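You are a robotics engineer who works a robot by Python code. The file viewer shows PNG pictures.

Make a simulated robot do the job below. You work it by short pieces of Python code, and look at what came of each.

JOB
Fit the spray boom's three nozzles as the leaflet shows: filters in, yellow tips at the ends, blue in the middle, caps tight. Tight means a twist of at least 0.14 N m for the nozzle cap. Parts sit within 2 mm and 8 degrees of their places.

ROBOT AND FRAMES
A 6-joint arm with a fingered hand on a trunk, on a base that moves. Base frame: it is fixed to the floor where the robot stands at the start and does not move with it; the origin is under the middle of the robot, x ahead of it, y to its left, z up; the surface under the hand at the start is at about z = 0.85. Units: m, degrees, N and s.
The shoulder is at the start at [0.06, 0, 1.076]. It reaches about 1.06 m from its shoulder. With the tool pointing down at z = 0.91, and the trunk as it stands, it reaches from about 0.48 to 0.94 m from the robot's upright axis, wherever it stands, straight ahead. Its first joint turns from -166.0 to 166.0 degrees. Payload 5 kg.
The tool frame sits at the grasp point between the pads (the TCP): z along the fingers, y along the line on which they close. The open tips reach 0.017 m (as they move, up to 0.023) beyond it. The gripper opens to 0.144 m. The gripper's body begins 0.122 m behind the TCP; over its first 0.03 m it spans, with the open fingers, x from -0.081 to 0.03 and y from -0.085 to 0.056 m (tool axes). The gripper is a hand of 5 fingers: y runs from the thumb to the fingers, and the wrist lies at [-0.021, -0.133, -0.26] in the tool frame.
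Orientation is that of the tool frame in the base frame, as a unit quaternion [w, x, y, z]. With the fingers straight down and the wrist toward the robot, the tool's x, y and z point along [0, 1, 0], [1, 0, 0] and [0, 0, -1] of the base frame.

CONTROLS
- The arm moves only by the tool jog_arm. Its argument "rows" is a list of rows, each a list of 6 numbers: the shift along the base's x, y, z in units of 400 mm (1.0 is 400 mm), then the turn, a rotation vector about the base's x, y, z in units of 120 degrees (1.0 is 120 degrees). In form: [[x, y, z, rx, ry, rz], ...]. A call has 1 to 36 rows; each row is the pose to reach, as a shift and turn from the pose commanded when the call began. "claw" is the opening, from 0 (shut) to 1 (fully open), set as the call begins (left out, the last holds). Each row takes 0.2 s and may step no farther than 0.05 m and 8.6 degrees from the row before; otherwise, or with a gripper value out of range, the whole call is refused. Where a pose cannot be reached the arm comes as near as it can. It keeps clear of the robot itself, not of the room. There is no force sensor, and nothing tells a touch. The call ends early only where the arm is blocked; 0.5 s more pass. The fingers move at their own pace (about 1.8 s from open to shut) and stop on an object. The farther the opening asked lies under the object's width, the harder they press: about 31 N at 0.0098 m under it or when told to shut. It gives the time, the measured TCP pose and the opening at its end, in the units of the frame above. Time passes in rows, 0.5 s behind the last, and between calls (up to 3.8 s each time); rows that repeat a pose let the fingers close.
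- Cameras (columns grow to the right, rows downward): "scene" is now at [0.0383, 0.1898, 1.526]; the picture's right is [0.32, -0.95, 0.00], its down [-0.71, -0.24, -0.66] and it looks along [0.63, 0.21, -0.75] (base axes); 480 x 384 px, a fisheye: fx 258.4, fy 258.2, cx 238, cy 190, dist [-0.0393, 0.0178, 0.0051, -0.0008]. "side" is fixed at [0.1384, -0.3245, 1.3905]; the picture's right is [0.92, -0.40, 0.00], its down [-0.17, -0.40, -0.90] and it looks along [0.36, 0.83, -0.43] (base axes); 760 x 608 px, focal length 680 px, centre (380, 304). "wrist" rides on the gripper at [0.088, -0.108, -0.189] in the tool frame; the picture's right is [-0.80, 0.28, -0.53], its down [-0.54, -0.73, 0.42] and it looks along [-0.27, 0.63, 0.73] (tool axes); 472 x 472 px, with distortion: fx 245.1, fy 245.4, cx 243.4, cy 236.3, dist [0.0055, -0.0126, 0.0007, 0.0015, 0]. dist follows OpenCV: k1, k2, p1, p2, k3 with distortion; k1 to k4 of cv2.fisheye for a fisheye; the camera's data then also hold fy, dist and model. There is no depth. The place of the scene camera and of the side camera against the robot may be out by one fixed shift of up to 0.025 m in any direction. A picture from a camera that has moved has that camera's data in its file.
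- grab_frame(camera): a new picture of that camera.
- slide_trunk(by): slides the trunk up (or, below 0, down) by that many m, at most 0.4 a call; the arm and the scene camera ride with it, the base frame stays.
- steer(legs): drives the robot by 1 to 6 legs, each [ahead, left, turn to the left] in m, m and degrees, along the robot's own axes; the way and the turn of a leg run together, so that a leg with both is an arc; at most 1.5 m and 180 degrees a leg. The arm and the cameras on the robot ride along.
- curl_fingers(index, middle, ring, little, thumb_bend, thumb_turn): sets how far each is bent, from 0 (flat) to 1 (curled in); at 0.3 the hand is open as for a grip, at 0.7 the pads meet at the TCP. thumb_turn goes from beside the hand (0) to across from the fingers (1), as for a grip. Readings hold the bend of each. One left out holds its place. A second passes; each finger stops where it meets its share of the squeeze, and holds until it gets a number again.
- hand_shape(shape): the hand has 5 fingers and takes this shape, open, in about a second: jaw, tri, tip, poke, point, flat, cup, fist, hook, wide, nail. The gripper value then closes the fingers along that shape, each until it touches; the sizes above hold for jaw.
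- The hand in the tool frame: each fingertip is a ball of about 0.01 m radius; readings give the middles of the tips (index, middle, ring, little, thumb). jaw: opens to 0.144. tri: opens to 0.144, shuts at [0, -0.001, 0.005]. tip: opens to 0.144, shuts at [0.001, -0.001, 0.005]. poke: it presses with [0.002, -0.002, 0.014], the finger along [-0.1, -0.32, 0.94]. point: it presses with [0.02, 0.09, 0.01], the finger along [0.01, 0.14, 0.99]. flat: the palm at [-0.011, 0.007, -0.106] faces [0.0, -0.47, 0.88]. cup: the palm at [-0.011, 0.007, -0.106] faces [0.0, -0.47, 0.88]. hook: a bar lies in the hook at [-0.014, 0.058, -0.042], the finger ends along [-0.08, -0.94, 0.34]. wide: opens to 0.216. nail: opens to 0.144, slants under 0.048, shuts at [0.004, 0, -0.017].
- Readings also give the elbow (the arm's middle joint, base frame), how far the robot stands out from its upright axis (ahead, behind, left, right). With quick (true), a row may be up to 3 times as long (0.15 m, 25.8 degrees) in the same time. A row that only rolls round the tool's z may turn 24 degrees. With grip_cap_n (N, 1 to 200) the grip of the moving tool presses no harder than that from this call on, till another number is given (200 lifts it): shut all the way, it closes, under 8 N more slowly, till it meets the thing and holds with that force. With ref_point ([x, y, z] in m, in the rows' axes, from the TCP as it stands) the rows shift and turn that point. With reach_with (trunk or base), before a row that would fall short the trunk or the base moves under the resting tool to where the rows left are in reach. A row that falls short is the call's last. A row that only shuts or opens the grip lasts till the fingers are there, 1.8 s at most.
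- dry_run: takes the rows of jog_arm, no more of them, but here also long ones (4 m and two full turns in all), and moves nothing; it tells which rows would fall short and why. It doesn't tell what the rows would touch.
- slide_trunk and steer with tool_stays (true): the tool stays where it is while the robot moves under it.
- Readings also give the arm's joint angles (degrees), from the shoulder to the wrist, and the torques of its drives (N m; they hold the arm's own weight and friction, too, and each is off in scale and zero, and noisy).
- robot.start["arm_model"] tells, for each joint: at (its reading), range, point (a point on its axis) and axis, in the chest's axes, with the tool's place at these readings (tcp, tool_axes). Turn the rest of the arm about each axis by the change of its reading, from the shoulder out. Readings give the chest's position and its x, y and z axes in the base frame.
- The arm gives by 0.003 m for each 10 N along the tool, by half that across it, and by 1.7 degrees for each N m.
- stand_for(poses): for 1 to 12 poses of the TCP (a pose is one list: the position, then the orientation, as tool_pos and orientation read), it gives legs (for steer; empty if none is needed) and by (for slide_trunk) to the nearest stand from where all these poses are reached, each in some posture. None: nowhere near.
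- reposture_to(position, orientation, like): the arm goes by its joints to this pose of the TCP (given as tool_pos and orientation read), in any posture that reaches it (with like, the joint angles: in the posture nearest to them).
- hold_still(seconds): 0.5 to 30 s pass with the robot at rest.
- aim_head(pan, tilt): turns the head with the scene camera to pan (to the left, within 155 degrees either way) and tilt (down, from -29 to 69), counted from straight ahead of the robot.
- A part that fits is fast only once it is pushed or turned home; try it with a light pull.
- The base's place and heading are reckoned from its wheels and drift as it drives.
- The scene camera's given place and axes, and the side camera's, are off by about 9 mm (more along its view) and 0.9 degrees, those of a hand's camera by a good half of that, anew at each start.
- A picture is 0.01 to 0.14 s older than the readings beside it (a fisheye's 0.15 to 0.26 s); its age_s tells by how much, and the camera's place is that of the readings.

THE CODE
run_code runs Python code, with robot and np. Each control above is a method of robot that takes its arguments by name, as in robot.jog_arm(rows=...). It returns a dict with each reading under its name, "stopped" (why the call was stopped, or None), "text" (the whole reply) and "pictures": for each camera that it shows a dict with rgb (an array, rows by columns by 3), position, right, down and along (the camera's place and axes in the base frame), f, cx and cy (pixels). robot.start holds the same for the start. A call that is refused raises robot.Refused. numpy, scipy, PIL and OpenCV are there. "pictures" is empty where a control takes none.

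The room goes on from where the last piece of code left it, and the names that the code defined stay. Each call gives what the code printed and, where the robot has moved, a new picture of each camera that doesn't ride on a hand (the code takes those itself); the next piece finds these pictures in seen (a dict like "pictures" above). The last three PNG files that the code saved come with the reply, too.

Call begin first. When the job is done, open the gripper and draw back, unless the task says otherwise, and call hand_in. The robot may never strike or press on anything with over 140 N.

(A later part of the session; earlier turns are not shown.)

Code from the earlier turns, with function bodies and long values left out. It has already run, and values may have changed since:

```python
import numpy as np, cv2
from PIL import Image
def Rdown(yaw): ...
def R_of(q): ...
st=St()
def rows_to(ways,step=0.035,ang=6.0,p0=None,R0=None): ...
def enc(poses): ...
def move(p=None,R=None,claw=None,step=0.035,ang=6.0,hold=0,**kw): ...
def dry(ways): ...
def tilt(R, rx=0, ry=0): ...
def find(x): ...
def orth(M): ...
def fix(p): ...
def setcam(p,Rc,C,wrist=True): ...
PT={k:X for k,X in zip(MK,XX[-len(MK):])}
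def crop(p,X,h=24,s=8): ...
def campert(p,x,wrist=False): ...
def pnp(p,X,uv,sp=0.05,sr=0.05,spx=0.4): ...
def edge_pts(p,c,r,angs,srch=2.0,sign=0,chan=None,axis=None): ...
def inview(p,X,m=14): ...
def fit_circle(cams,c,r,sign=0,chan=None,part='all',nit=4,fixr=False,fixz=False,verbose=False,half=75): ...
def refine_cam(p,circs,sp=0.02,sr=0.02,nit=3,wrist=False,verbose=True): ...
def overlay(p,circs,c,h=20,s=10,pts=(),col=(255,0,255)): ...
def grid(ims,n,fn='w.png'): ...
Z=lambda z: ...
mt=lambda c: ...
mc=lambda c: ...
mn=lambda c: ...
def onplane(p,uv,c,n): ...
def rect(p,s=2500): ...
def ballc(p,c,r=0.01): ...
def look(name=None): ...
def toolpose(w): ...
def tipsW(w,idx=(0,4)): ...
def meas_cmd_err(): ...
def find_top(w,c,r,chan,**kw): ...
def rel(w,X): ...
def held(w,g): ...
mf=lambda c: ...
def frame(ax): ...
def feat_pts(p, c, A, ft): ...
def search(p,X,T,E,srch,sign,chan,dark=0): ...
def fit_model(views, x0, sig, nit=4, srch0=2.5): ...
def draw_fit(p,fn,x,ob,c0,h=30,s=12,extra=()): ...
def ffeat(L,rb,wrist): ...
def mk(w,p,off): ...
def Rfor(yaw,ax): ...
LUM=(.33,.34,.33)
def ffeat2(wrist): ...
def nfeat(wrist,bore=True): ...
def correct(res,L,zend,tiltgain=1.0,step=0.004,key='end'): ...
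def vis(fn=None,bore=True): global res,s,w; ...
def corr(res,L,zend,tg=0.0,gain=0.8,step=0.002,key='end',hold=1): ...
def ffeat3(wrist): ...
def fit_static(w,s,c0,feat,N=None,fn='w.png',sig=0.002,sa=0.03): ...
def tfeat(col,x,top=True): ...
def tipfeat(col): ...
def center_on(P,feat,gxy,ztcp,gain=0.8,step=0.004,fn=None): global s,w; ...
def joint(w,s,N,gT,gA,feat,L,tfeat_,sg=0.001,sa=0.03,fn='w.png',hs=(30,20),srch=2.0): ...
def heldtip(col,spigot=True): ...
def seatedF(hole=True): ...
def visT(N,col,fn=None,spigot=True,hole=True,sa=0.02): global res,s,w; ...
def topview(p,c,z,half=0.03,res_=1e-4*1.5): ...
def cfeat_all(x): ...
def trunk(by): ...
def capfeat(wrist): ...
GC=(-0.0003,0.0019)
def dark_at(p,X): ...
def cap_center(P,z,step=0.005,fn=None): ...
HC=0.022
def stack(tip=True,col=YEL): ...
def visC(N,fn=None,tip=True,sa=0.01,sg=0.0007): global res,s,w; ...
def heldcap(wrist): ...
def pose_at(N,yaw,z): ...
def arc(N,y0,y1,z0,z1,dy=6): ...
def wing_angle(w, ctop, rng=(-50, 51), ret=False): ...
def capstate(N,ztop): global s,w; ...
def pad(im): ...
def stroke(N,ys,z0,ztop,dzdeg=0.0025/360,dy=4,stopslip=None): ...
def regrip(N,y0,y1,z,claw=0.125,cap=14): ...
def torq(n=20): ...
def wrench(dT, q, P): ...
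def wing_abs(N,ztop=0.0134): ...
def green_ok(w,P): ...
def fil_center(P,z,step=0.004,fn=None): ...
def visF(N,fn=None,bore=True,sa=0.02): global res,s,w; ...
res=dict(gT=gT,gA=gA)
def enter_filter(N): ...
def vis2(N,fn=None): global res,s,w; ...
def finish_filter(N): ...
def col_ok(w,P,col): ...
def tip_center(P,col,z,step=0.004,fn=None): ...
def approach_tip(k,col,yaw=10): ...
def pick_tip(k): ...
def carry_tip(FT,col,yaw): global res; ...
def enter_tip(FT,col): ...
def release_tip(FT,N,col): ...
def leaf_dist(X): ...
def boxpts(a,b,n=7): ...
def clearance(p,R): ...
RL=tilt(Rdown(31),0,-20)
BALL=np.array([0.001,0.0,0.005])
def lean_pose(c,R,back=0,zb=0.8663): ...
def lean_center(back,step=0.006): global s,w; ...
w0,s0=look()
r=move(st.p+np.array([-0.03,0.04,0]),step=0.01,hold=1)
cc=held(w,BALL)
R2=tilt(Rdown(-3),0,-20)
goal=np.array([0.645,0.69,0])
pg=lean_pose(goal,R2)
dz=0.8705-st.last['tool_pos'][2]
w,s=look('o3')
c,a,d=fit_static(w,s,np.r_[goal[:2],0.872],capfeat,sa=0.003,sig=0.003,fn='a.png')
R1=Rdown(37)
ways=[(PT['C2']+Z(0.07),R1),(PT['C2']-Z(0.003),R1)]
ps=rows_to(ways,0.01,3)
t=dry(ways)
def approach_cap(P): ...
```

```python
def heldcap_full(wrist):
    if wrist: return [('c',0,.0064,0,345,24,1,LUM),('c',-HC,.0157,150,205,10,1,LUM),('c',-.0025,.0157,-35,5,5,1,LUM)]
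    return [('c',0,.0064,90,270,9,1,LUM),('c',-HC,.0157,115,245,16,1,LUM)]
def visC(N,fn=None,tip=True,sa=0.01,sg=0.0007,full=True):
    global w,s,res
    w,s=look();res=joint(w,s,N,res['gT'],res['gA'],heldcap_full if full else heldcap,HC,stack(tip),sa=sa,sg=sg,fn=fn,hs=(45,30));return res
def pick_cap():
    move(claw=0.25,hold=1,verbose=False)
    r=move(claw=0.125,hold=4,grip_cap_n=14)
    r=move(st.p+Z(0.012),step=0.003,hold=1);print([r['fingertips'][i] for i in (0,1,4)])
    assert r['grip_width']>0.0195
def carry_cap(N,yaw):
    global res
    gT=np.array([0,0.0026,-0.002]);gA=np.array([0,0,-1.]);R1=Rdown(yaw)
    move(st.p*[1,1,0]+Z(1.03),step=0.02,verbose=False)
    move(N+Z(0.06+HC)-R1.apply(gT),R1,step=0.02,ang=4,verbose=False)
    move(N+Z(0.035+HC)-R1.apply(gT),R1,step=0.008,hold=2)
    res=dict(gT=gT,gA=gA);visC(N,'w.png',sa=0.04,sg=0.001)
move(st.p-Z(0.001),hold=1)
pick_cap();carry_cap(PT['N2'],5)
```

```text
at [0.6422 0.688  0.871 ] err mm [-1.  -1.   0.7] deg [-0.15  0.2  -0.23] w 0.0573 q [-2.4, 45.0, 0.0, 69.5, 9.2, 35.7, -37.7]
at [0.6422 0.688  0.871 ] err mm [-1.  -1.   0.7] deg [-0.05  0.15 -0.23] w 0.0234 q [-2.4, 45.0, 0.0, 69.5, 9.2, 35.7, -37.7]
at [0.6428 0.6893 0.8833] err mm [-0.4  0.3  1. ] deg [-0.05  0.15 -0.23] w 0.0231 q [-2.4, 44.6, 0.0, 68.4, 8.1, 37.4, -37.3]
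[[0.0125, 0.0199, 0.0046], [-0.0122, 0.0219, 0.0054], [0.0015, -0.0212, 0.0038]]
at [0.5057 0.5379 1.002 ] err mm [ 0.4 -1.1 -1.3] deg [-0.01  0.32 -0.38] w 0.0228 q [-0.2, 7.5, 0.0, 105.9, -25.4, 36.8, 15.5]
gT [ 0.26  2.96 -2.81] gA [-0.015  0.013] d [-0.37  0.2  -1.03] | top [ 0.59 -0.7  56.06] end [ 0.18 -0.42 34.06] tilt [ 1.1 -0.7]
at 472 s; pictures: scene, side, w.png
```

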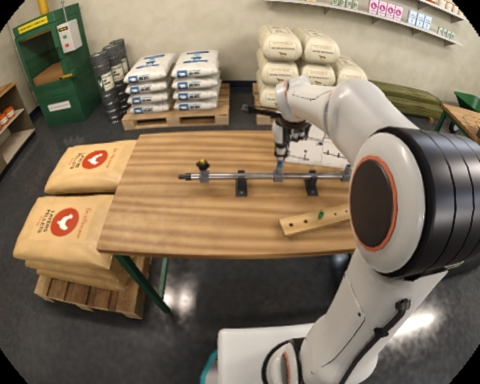

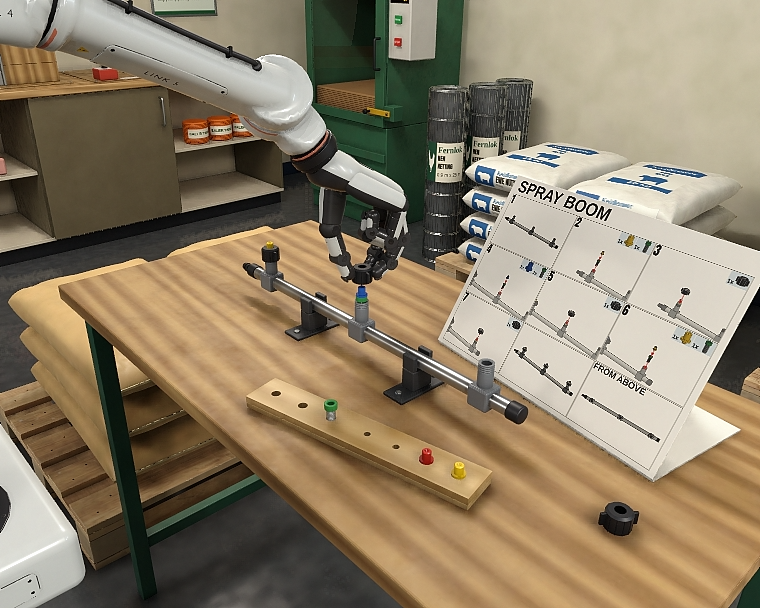

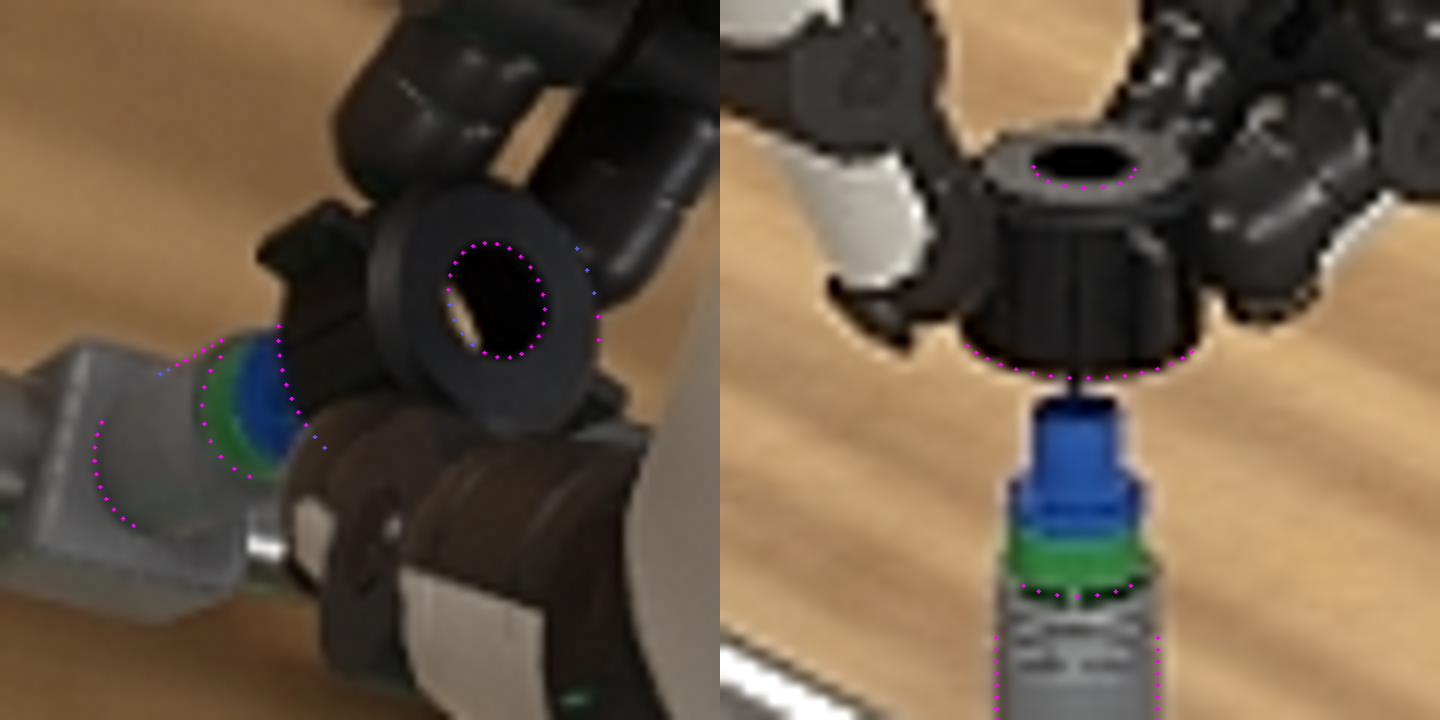

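```python
def lower_cap(N):
    corr(res,HC,0.024,0.6,0.8,step=0.004);visC(N)
    corr(res,HC,0.013,0,0.8,step=0.003);visC(N)
    for i in range(3):
        if np.linalg.norm(res['end'][:2])<0.0009: break
        corr(res,HC,0.013,0,0.6,step=0.003);visC(N)
    corr(res,HC,0.0065,0,0.6,step=0.002);visC(N,tip=False)
    for i in range(3):
        if np.linalg.norm(res['top'][:2]-[0,-0.0004])<0.0008: break
        corr(res,HC,0.0065,0,0.5,step=0.003);visC(N,tip=False)
    ims=[overlay(p,[],N+Z(.012),h,720//(2*h)) for p,h in ((w,36),(s,24))]
    for z in (0.0035,0.001):
        corr(res,HC,z,0,0.3,step=0.0015);visC(N,None,tip=False,sg=0.0005,full=False)
    ims+=[overlay(p,[],N+Z(.012),h,720//(2*h)) for p,h in ((w,36),(s,24))]
    grid(ims,2)
lower_cap(PT['N2'])
```

```text
at [0.504  0.539  0.9935] err mm [-0.9 -0.5  0.3] deg [-0.04  0.45 -0.22] w 0.0217 q [-0.6, 7.6, 0.0, 107.2, -27.0, 34.9, 18.2]
gT [-0.1   2.81 -2.71] gA [-0.017  0.018] d [ 0.25 -1.1  -1.14] | top [-0.78 -0.41 46.72] end [-1.09 -0.23 24.72] tilt [ 0.8 -0.5]
at [0.5039 0.539  0.9822] err mm [-1.9 -0.7  0.7] deg [-0.03  0.29 -0.22] w 0.0226 q [-0.5, 8.3, 0.0, 108.1, -27.4, 33.1, 19.6]
gT [ 0.14  2.62 -2.91] gA [-0.012  0.014] d [ 0.7  -0.99 -0.2 ] | top [-0.07 -0.87 35.33] end [-0.27 -0.79 13.33] tilt [ 0.5 -0.2]
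at [0.5057 0.5385 0.9737] err mm [-0.2 -1.7 -1. ] deg [ 0.12  0.46 -0.06] w 0.0226 q [-0.6, 8.9, 0.0, 108.5, -27.7, 32.0, 20.6]
gT [ 0.27  2.32 -3.27] gA [-0.01   0.015] d [-0.07 -0.17 -0.58] | top [ 0.69 -0.06 28.46] end [ 0.45 -0.02  6.46] tilt [ 0.6 -0.1]
at [0.5055 0.5394 0.972 ] err mm [-0.3 -0.8  0.3] deg [ 0.05  0.21 -0.22] w 0.0226 q [-0.7, 9.1, 0.0, 108.7, -28.0, 31.6, 21.2]
gT [ 0.14  2.58 -3.11] gA [-0.02   0.021] d [ 0.17 -0.91 -1.17] | top [-0.03 -0.03 25.38] end [-0.39  0.19  3.38] tilt [ 0.9 -0.6]
at [0.505  0.5394 0.9698] err mm [-0.9 -0.7  0.5] deg [ 0.05  0.21 -0.22] w 0.0227 q [-0.7, 9.2, 0.0, 108.9, -28.1, 31.2, 21.6]
gT [-0.53  2.07 -2.54] gA [-0.017  0.019] d [ 1.68  0.03 -0.31] | top [ 0.4   0.15 23.3 ] end [0.09 0.36 1.3 ] tilt [ 0.8 -0.5]
at 476 s; pictures: scene, side, w.png
```

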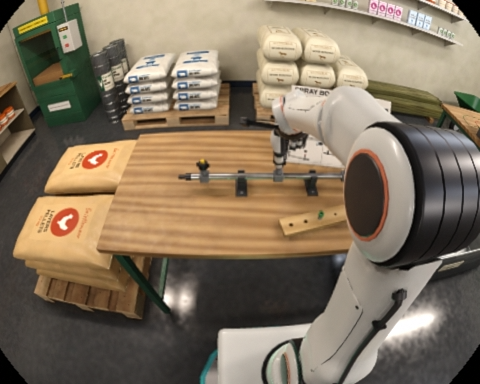

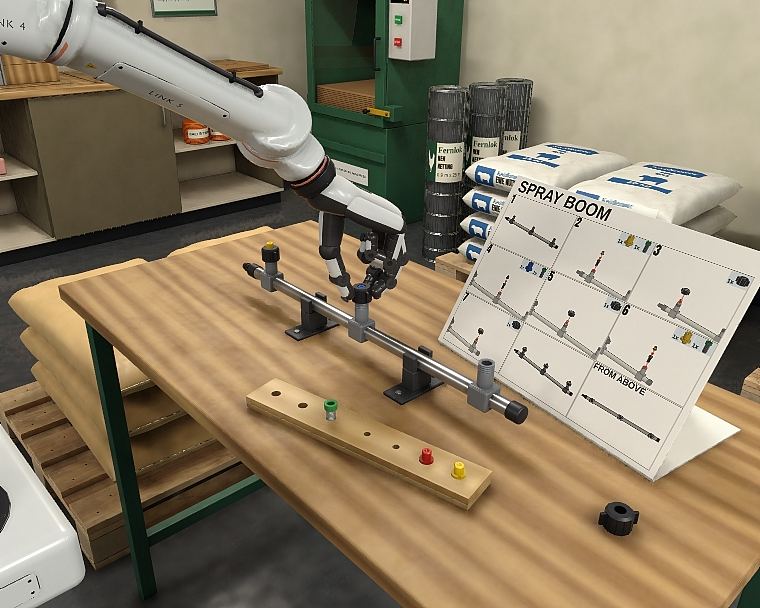

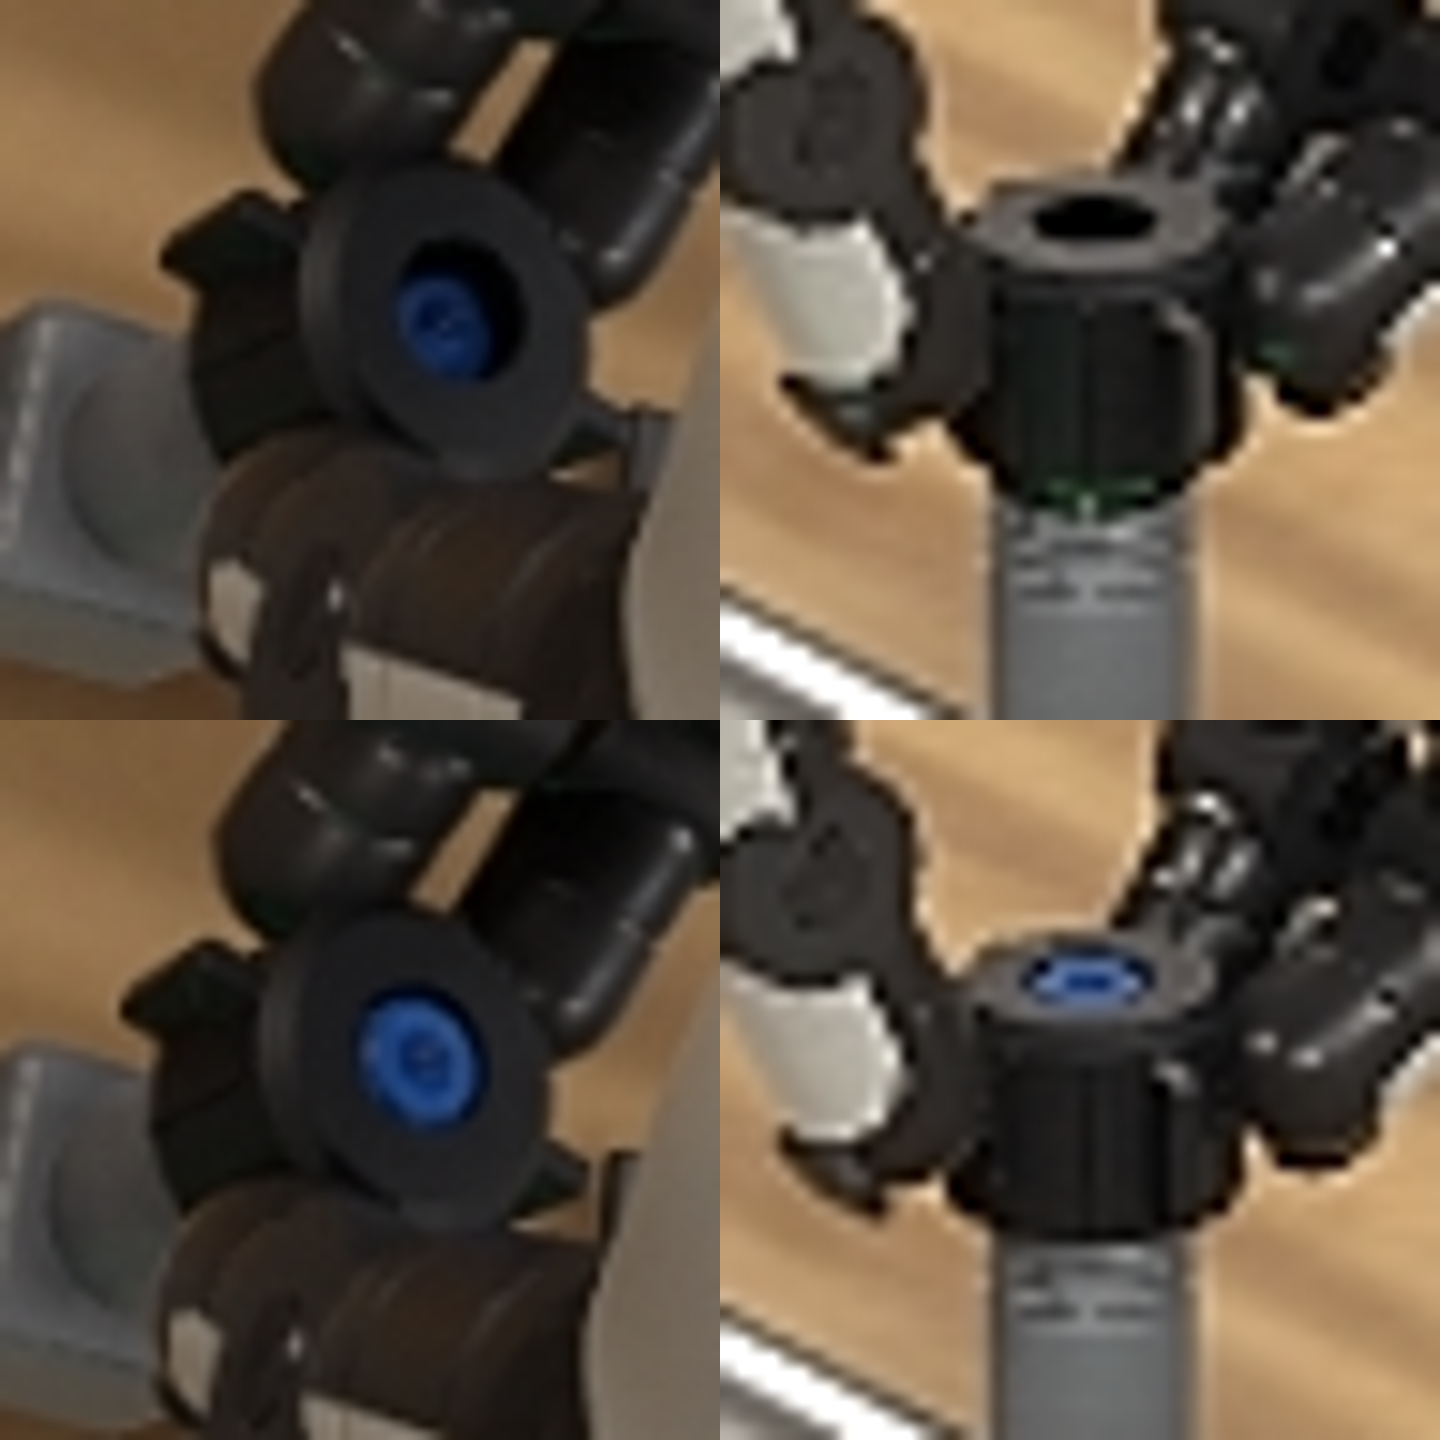

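```python
def seat_cap(N):
    for i in range(4):
        move(st.p-Z(0.0015),hold=1,verbose=False);zt_,wa,im=capstate(N,res['top'][2]-0.0015*(i+1) if i<2 else zt_)
    return zt_
N=PT['N2']
zt=seat_cap(N)
print('clear',min(clearance(*p) for p in arc(N,100,-80,0.957,0.957)))
for y1 in (-80,100): print(robot.dry_run(rows=enc(arc(N,5,y1,st.p[2],st.p[2])))['text'][:40])
assert zt<0.021
zt,y=stroke(N,[5,-20,-50,-80],st.p[2]+0.0003,zt,dzdeg=0.003/360)
```

```text
yaw 4.8 wing 2 | cap [-0.1  0.1 23.3] in tool [-0.3  2.7 -2.6] | perr [-0.8 -0.7  1.8] yawerr -0.22 t7 0.05 tipx [0.0133, -0.0134, 0.0009] w 0.0228
yaw 4.8 wing 3 | cap [ 0.1  0.4 23.2] in tool [ 0.   2.7 -3. ] | perr [-0.6  0.1  2.9] yawerr -0.22 t7 -0.15 tipx [0.0133, -0.0134, 0.0003] w 0.0228
yaw 4.9 wing 2 | cap [ 0.1  0.3 23.2] in tool [-0.1  3.3 -3. ] | perr [-1.5 -0.1  3.5] yawerr -0.22 t7 0.02 tipx [0.012, -0.0124, 0.0003] w 0.0235
yaw 4.8 wing -4 | cap [-0.2 -0.6 19.9] in tool [-1.8  2.  -1.9] | perr [-1.2 -0.6  3.6] yawerr -0.22 t7 0.08 tipx [0.0117, -0.0126, 0.0014] w 0.0244
clear 0.07607059130175649
every row is in reach
fingertips at the 
every row is in reach
fingertips at the 
yaw 4.8 wing -4 | cap [-0.2 -0.6 19.8] in tool [-1.7  2.  -1.9] | perr [-1.2 -0.6  3.6] yawerr -0.22 t7 0.08 tipx [0.0117, -0.0126, 0.0014] w 0.0244
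yaw -20.0 wing 1 | cap [-0.2 -0.3 19.4] in tool [-0.9  2.4 -3.1] | perr [ 1.5 -1.2  1.7] yawerr 0.05 t7 -0.05 tipx [0.0117, -0.0119, 0.0] w 0.0241
yaw -50.2 wing -1 | cap [-0.  -0.4 19. ] in tool [-1.6  2.  -3. ] | perr [ 0.9 -1.2  0.9] yawerr -0.01 t7 -0.1 tipx [0.0117, -0.0119, 0.0] w 0.0241
yaw -80.2 wing 0 | cap [-0.2 -0.5 19. ] in tool [-1.3  2.8 -3.1] | perr [-0.5 -2.   2. ] yawerr -0.24 t7 -0.05 tipx [0.0124, -0.0115, -0.0001] w 0.0241
at 484 s; pictures: scene, side, w.png
```

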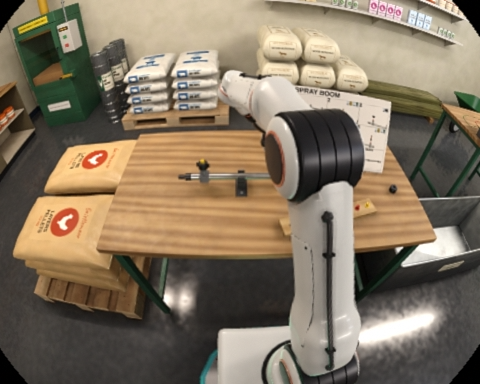

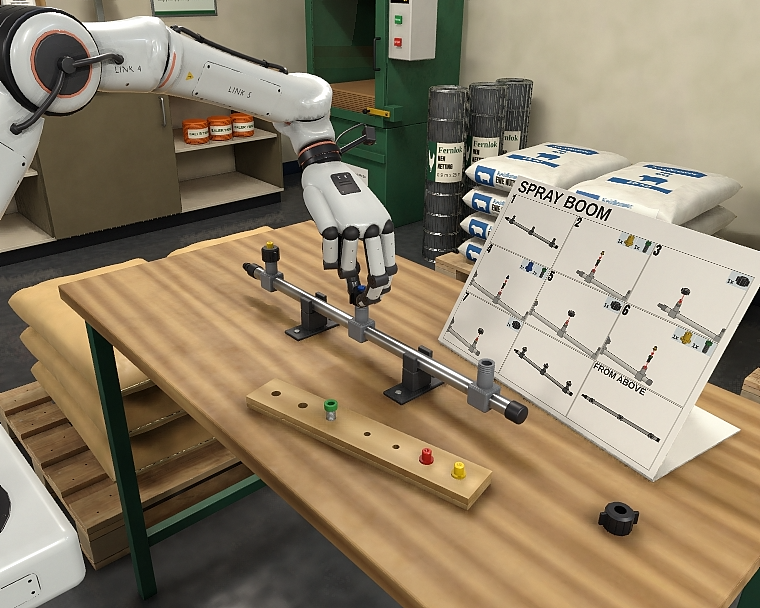

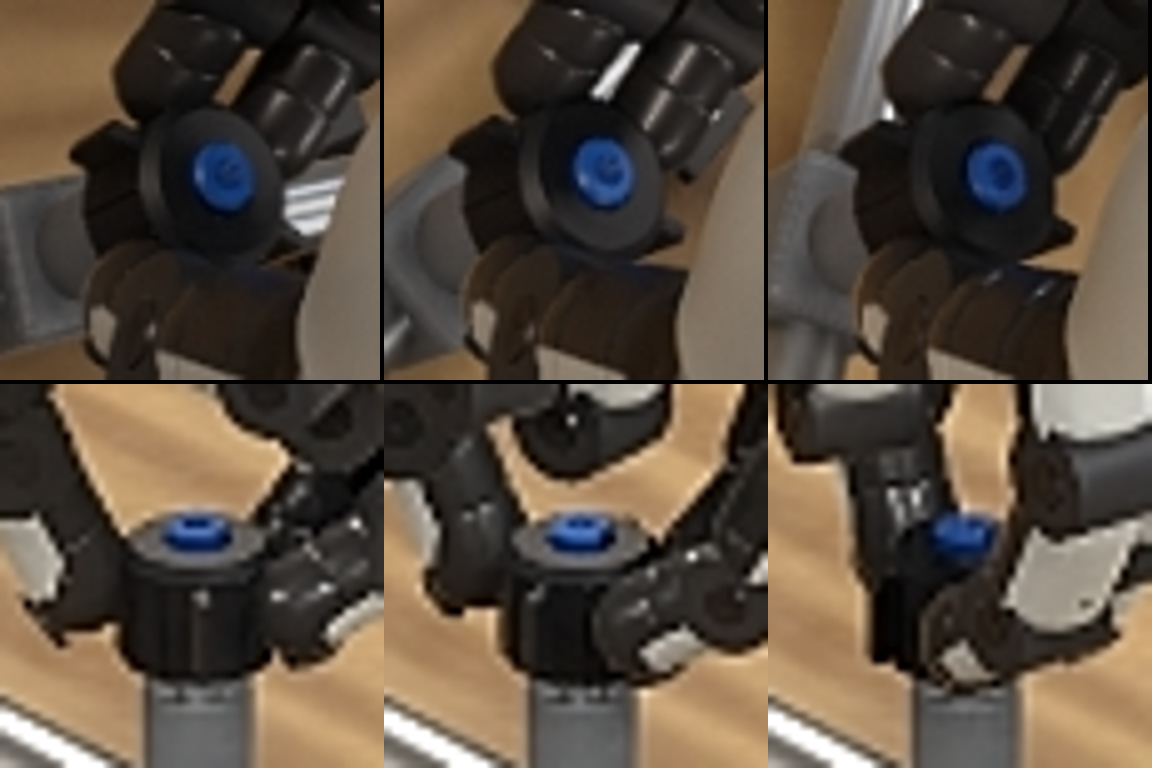

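```python
def half_turn(N,ya,yb,stp=30):
    global zt
    zg=N[2]+zt-0.005
    regrip(N,yb,ya,zg)
    zt,y=stroke(N,list(range(ya,yb-1,-stp)),zg-0.0003,zt,dzdeg=0.003/360,stopslip=10);return y
y=half_turn(N,100,-80)
if y==-80: y=half_turn(N,100,-80)
```

```text
yaw 99.8 wing -1 | cap [-0.2 -0.  18.8] in tool [-0.4  3.1 -5.9] | perr [-1.2 -0.8 -0.9] yawerr -0.24 t7 0.04 tipx [0.0137, -0.0123, 0.0005] w 0.0642
yaw 99.8 wing -1 | cap [ 0.1 -0.1 18.6] in tool [-0.7  3.  -5.9] | perr [-1.1 -1.  -1.3] yawerr -0.24 t7 0.02 tipx [0.0115, -0.0113, -0.0002] w 0.0232
yaw 69.7 wing 5 | cap [-0.1 -0.1 19.1] in tool [ 0.1  3.8 -7.1] | perr [-1.1 -1.4 -1.2] yawerr -0.39 t7 0.02 tipx [0.0128, -0.0129, -0.0002] w 0.0232
yaw 39.9 wing 3 | cap [ 0.2 -0.2 18.7] in tool [ 0.2  2.7 -6.9] | perr [ 0.7 -0.7 -0.9] yawerr -0.16 t7 0.21 tipx [0.0122, -0.0129, 0.0012] w 0.0231
yaw 9.6 wing 3 | cap [-0.  -0.4 18.4] in tool [-0.2  3.4 -6.5] | perr [-0.6 -1.5 -0.4] yawerr -0.43 t7 0.22 tipx [0.0121, -0.0129, 0.0001] w 0.0234
yaw -20.2 wing 3 | cap [-0.2 -0.4 18.3] in tool [ 0.   3.3 -7.2] | perr [-0.3 -2.2 -1.3] yawerr -0.20 t7 0.22 tipx [0.0121, -0.0129, 0.0009] w 0.0244
yaw -50.2 wing 1 | cap [-0.5 -0.2 18.4] in tool [-0.5  3.6 -7.1] | perr [-1.7 -0.  -1.2] yawerr -0.23 t7 0.23 tipx [0.0121, -0.0125, -0.0002] w 0.0241
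yaw -80.2 wing 5 | cap [-0.2 -0.4 17.7] in tool [ 1.1  4.5 -7.7] | perr [-1.7 -0.2 -0.6] yawerr -0.36 t7 0.05 tipx [0.0131, -0.0125, 0.0008] w 0.0235
yaw 99.9 wing -1 | cap [-0.2 -0.1 17.8] in tool [-0.4  3.5 -5.1] | perr [-1.  -0.8  0.3] yawerr -0.13 t7 0.03 tipx [0.0119, -0.0116, -0.0005] w 0.0651
yaw 99.9 wing 1 | cap [-0.2 -0.3 17.9] in tool [-0.7  2.5 -4.5] | perr [-1.1 -1.   0. ] yawerr -0.13 t7 0.0 tipx [0.0123, -0.0131, 0.0004] w 0.0204
yaw 69.7 wing 2 | cap [-0.1 -0.  17.3] in tool [-0.1  2.6 -5.1] | perr [-0.7 -1.   0.7] yawerr -0.28 t7 0.02 tipx [0.0136, -0.0118, 0.0004] w 0.022
yaw 39.8 wing 3 | cap [-0.3 -0.  16.8] in tool [ 0.1  2.5 -5.3] | perr [ 0.2 -0.8  0.1] yawerr -0.21 t7 0.05 tipx [0.0124, -0.0118, 0.0004] w 0.0219
yaw 10.0 wing 4 | cap [ 0.  -0.5 16.8] in tool [-0.7  2.7 -4.7] | perr [ 0.2 -1.1  1.2] yawerr 0.14 t7 0.03 tipx [0.0123, -0.0112, 0.0004] w 0.0223
yaw -20.2 wing 1 | cap [-0.1 -0.4 16.4] in tool [-0.9  3.  -4.6] | perr [ 0.3 -1.   1. ] yawerr -0.20 t7 -0.08 tipx [0.0123, -0.0112, 0.0004] w 0.0223
yaw -50.1 wing 2 | cap [-0.4 -0.5 16.4] in tool [-1.1  2.8 -5. ] | perr [-0.7 -1.8  1.6] yawerr -0.12 t7 -0.02 tipx [0.0123, -0.0112, 0.0004] w 0.0223
yaw -80.1 wing -1 | cap [-0.2 -0.5 16. ] in tool [-1.   2.9 -4.6] | perr [-0.2 -2.2  0.6] yawerr -0.13 t7 0.01 tipx [0.0123, -0.0123, 0.0012] w 0.0223
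at 531 s; pictures: scene, side, w.png
```

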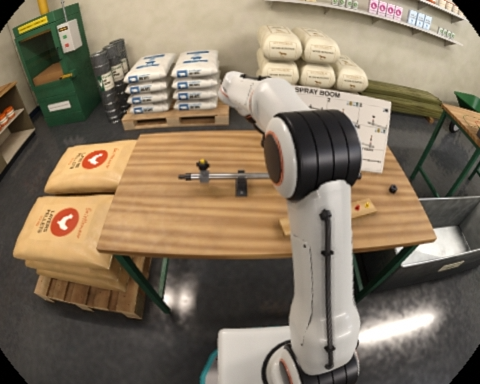

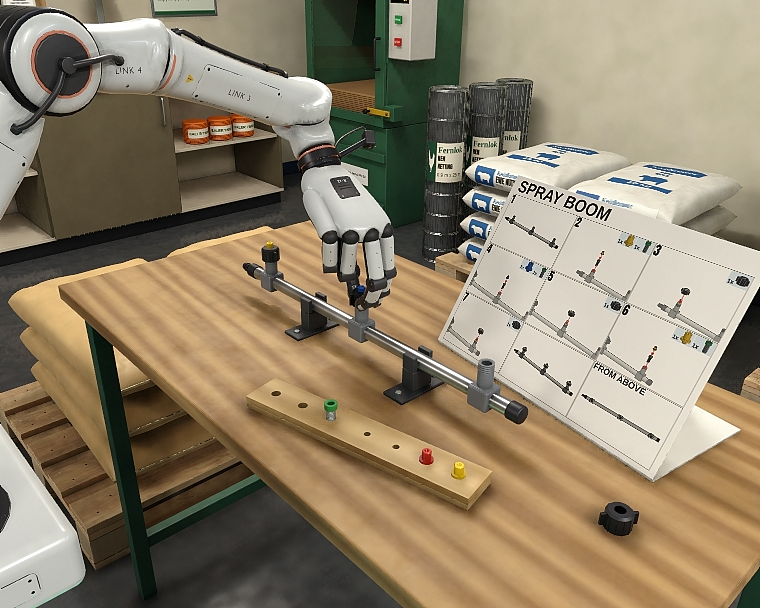

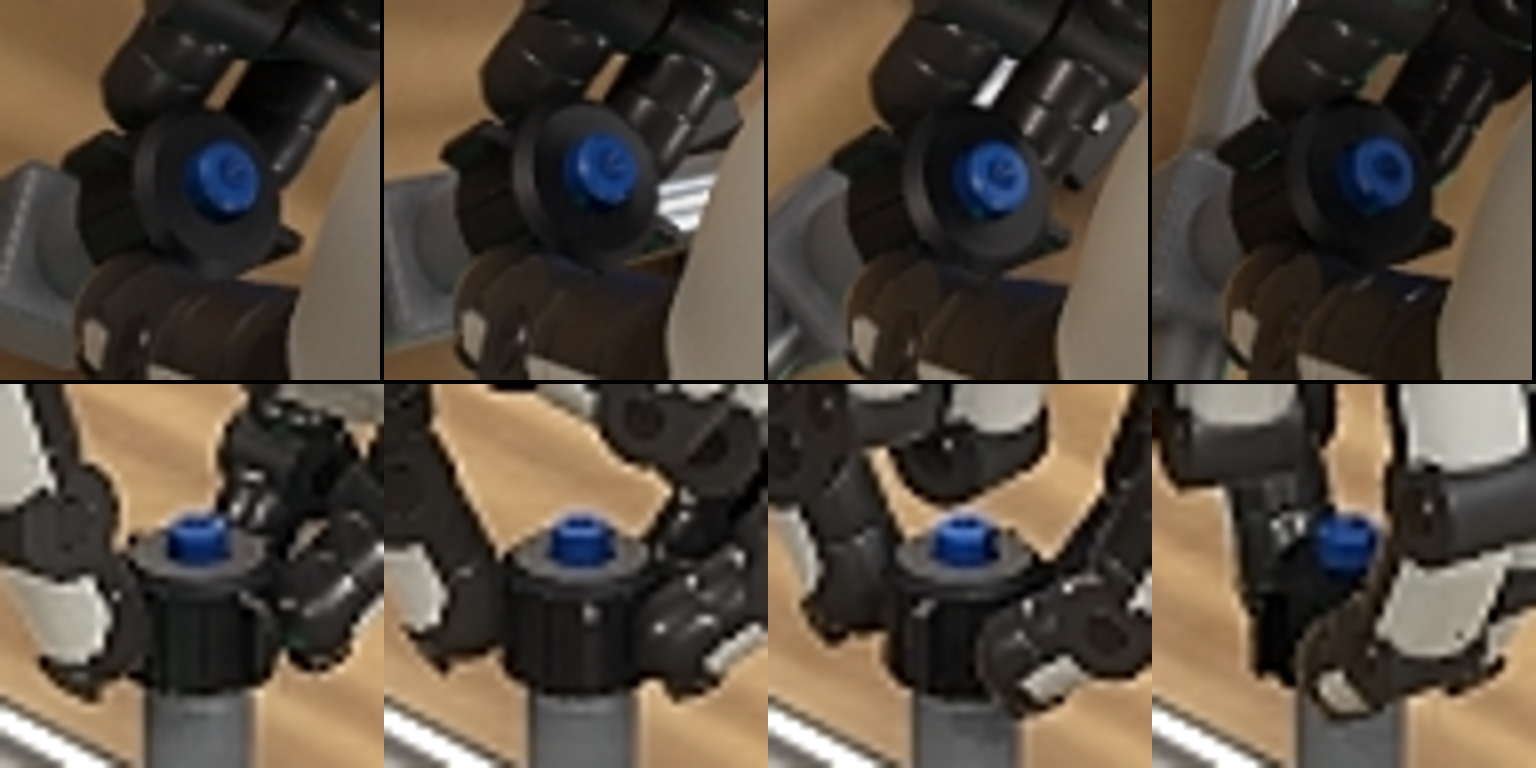

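```python
y=half_turn(N,100,-80)
if y==-80: y=half_turn(N,100,-80,15)
print(y)
```

```text
yaw 99.7 wing 0 | cap [-0.2 -0.1 15.9] in tool [-0.9  2.4 -5.9] | perr [-2.3 -0.3  0.1] yawerr -0.36 t7 0.09 tipx [0.0119, -0.0126, 0.0] w 0.0659
yaw 99.7 wing 0 | cap [ 0.2 -0.2 15.5] in tool [-1.4  2.2 -5.5] | perr [-2.3 -0.3 -0.2] yawerr -0.36 t7 0.14 tipx [0.012, -0.0122, -0.0007] w 0.0236
yaw 69.8 wing 6 | cap [-0.1 -0.1 16. ] in tool [-0.5  3.7 -5.9] | perr [-1.6 -1.2 -0.1] yawerr -0.15 t7 -0.05 tipx [0.0118, -0.0128, -0.0007] w 0.0231
yaw 39.9 wing 6 | cap [-0.1  0.  15.4] in tool [ 0.2  3.2 -5.9] | perr [ 0.5 -0.  -0. ] yawerr -0.05 t7 0.05 tipx [0.0134, -0.0132, -0.0007] w 0.0215
yaw 10.1 wing 5 | cap [-0.1 -0.2 15.1] in tool [-0.4  3.1 -5.9] | perr [-0.6 -0.1 -0.5] yawerr 0.14 t7 0.13 tipx [0.013, -0.0114, -0.0007] w 0.0223
yaw -20.4 wing 5 | cap [-0.1 -0.4 15.2] in tool [-0.5  3.  -6.3] | perr [ 0.7 -1.  -0.6] yawerr -0.36 t7 0.14 tipx [0.013, -0.0114, 0.0003] w 0.0223
yaw -50.1 wing 4 | cap [-0.2 -0.2 15. ] in tool [-0.8  4.2 -6.3] | perr [-0.6  0.5 -0.5] yawerr -0.12 t7 0.02 tipx [0.0119, -0.0124, 0.0019] w 0.0241
yaw -79.8 wing 6 | cap [-0.2 -0.5 14.7] in tool [-0.6  4.2 -5.9] | perr [ 0.3 -0.6  1. ] yawerr 0.21 t7 0.07 tipx [0.0119, -0.012, 0.0004] w 0.0218
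yaw 100.2 wing 3 | cap [-0.3 -0.2 14.8] in tool [-0.4  2.3 -5.5] | perr [-1.5 -0.4  0.5] yawerr 0.21 t7 0.01 tipx [0.0124, -0.0115, -0.0001] w 0.065
yaw 100.0 wing 3 | cap [-0.1 -0.1 14.7] in tool [-0.8  2.5 -5.6] | perr [-1.8 -0.3  0. ] yawerr -0.02 t7 0.13 tipx [0.0127, -0.0119, -0.0005] w 0.0251
yaw 85.0 wing 5 | cap [-0.5  0.1 15.3] in tool [-0.1  2.1 -6. ] | perr [-1.2 -0.2  0.7] yawerr 0.07 t7 0.0 tipx [0.0127, -0.0126, -0.0001] w 0.0241
yaw 70.0 wing 5 | cap [ 0.   0.  14.3] in tool [-1.1  2.6 -4.4] | perr [-1.9  0.3  0.6] yawerr -0.04 t7 0.1 tipx [0.0118, -0.0126, 0.0007] w 0.0226
yaw 54.8 wing 8 | cap [-0.3  0.  14. ] in tool [-0.5  2.7 -4.7] | perr [-1.1  0.2  0.5] yawerr -0.17 t7 0.14 tipx [0.0118, -0.0131, 0.0007] w 0.0226
yaw 39.9 wing 6 | cap [-0.  -0.3 14.3] in tool [-1.   2.5 -4.4] | perr [-1.2 -0.3  1.2] yawerr -0.05 t7 0.23 tipx [0.0118, -0.0131, -0.0012] w 0.0221
yaw 24.9 wing 9 | cap [-0.2 -0.1 14. ] in tool [-0.8  3.  -4.8] | perr [-0.3 -0.6  1.4] yawerr -0.09 t7 0.26 tipx [0.0118, -0.0131, -0.0012] w 0.0222
yaw 10.2 wing 11 | cap [-0.  -0.4 13.8] in tool [-1.1  3.2 -4.8] | perr [-0.3 -0.9  1.5] yawerr 0.23 t7 0.32 tipx [0.0118, -0.0114, -0.0022] w 0.0224
yaw -5.1 wing 16 | cap [-0.1 -0.4 13.8] in tool [-3.5  3.2 -4. ] | perr [-0.3  1.3  1.9] yawerr -0.11 t7 -0.2 tipx [0.0132, -0.012, 0.0034] w 0.0235
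-5
at 577 s; pictures: scene, side, w.png
```

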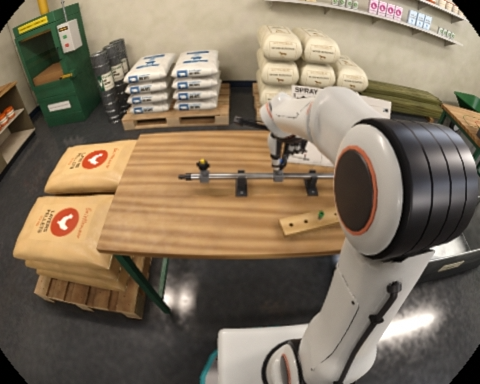

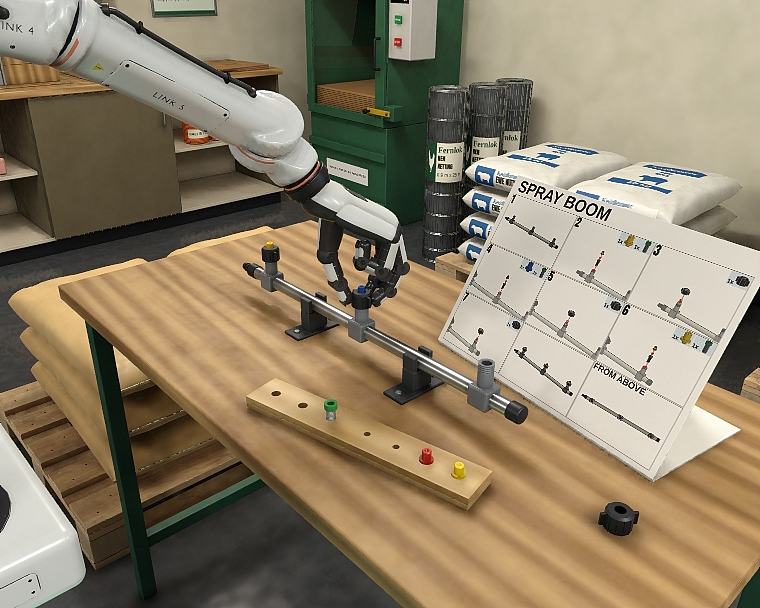

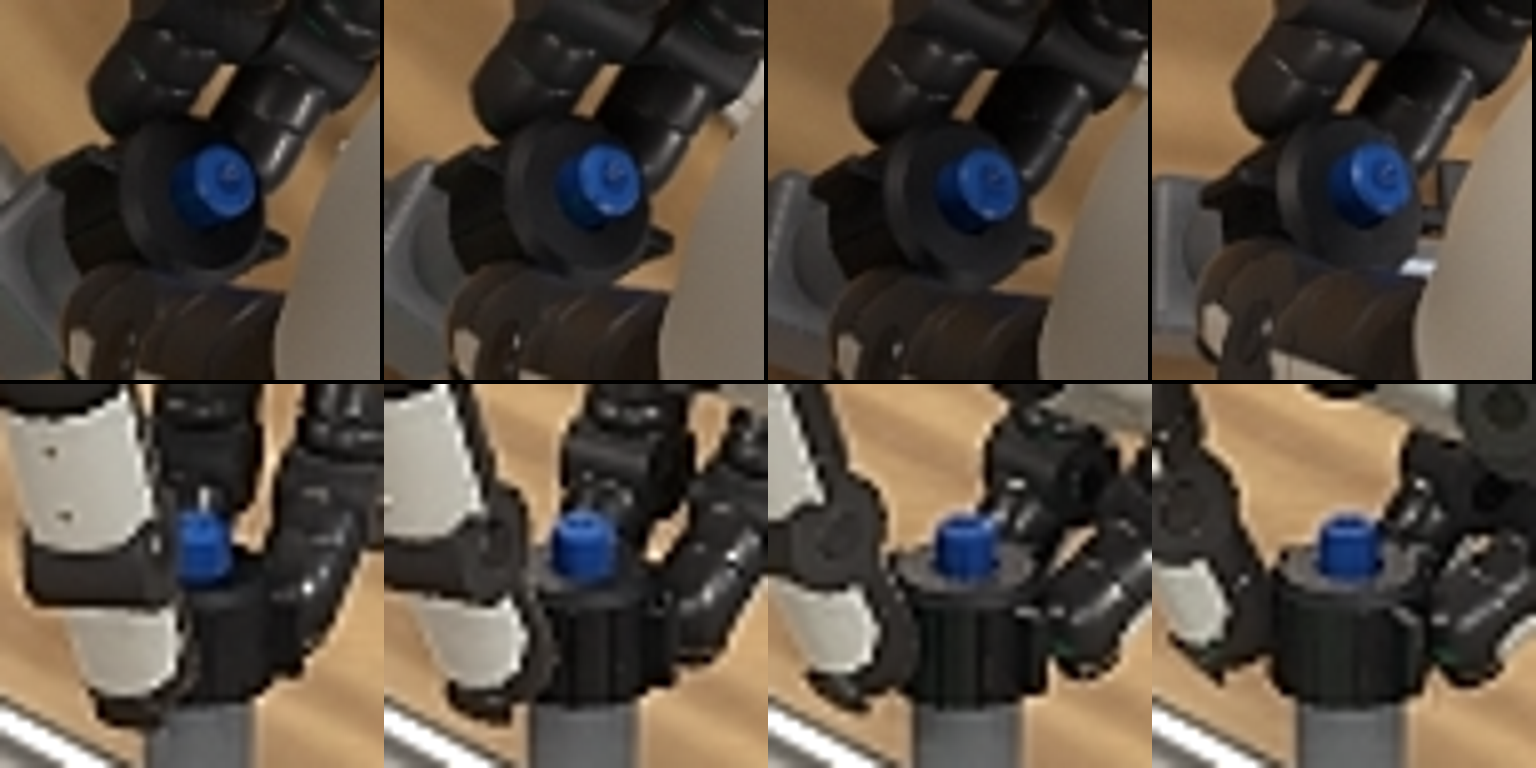

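```python
def final_twist(N,y_now,y0,y1,tag):
    global zt,w,s
    zg=N[2]+zt-0.005
    regrip(N,y_now,y0,zg,claw=0.10,cap=20)
    zt,y=stroke(N,list(np.linspace(y0,y1,6)),st.p[2],zt,dzdeg=0,dy=2,stopslip=20)
    T1=torq(14);qq=st.last['joint angles'];o1=R_of(st.last['orientation'])
    move(claw=0.45,hold=3)
    T0=torq(14)
    print('wrench',wrench(T1-T0,qq,N+Z(0.004)),'defl',np.degrees((o1*R_of(st.last['orientation']).inv()).as_rotvec()))
    move(st.p+Z(0.03),step=0.01,hold=2)
    w,s=look(tag);c=N+Z(zt)
    grid([topview(w,c,c[2]-.0045),overlay(s,[],c,20,10)],2,'a.png');return y
y=final_twist(N,-5,28,3,'p1')
```

```text
yaw 27.7 wing -14 | cap [ 0.  -0.1 13.7] in tool [-2.1  3.4 -4.4] | perr [-0.9  0.1  0.1] yawerr -0.26 t7 0.08 tipx [0.0135, -0.0119, 0.0] w 0.0651
yaw 27.7 wing -10 | cap [-0.2  0.  13.6] in tool [-2.6  3.  -4.7] | perr [-1.5  1.5 -0.4] yawerr -0.26 t7 -0.17 tipx [0.0122, -0.0124, 0.0002] w 0.0217
yaw 22.9 wing -6 | cap [ 0.  -0.1 13.7] in tool [-2.4  3.4 -4.7] | perr [-1.3  1.6 -0.2] yawerr -0.16 t7 0.04 tipx [0.0134, -0.0129, -0.0011] w 0.0207
yaw 18.2 wing -4 | cap [-0.1 -0.1 13.6] in tool [-2.3  3.  -4.7] | perr [-1.   1.4 -0.3] yawerr 0.23 t7 -0.1 tipx [0.0127, -0.013, -0.0011] w 0.0203
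yaw 13.4 wing 3 | cap [-0.  -0.1 13.6] in tool [-1.7  3.6 -5. ] | perr [-1.   1.1 -0.3] yawerr 0.32 t7 0.21 tipx [0.0132, -0.013, -0.0017] w 0.0203
yaw 8.5 wing 1 | cap [-0.1 -0.2 13.8] in tool [-1.3  2.8 -5.4] | perr [0.3 0.2 0.2] yawerr 0.60 t7 -0.1 tipx [0.012, -0.0135, -0.0002] w 0.0215
yaw 3.3 wing 2 | cap [-0.1 -0.2 13.8] in tool [-1.6  3.4 -5. ] | perr [0.1 0.4 0.3] yawerr 0.32 t7 0.18 tipx [0.012, -0.013, 0.0006] w 0.0216
at [0.505  0.5379 0.9587] err mm [-0.  -1.7  1.6] deg [-0.16 -0.   -0.25] w 0.0654 q [-1.0, 9.9, 0.0, 109.5, -31.0, 30.9, 26.5]
wrench [-0.0088 -3.8041  2.2755  0.1659  0.1739 -0.1662] defl [-0.      0.0007  0.4859]
at [0.504  0.5384 0.989 ] err mm [-1.  -1.2  1.9] deg [-0.16 -0.   -0.25] w 0.0656 q [-0.9, 8.0, 0.0, 107.3, -29.3, 35.3, 22.1]
at 608 s; pictures: scene, side, w.png, a.png
```

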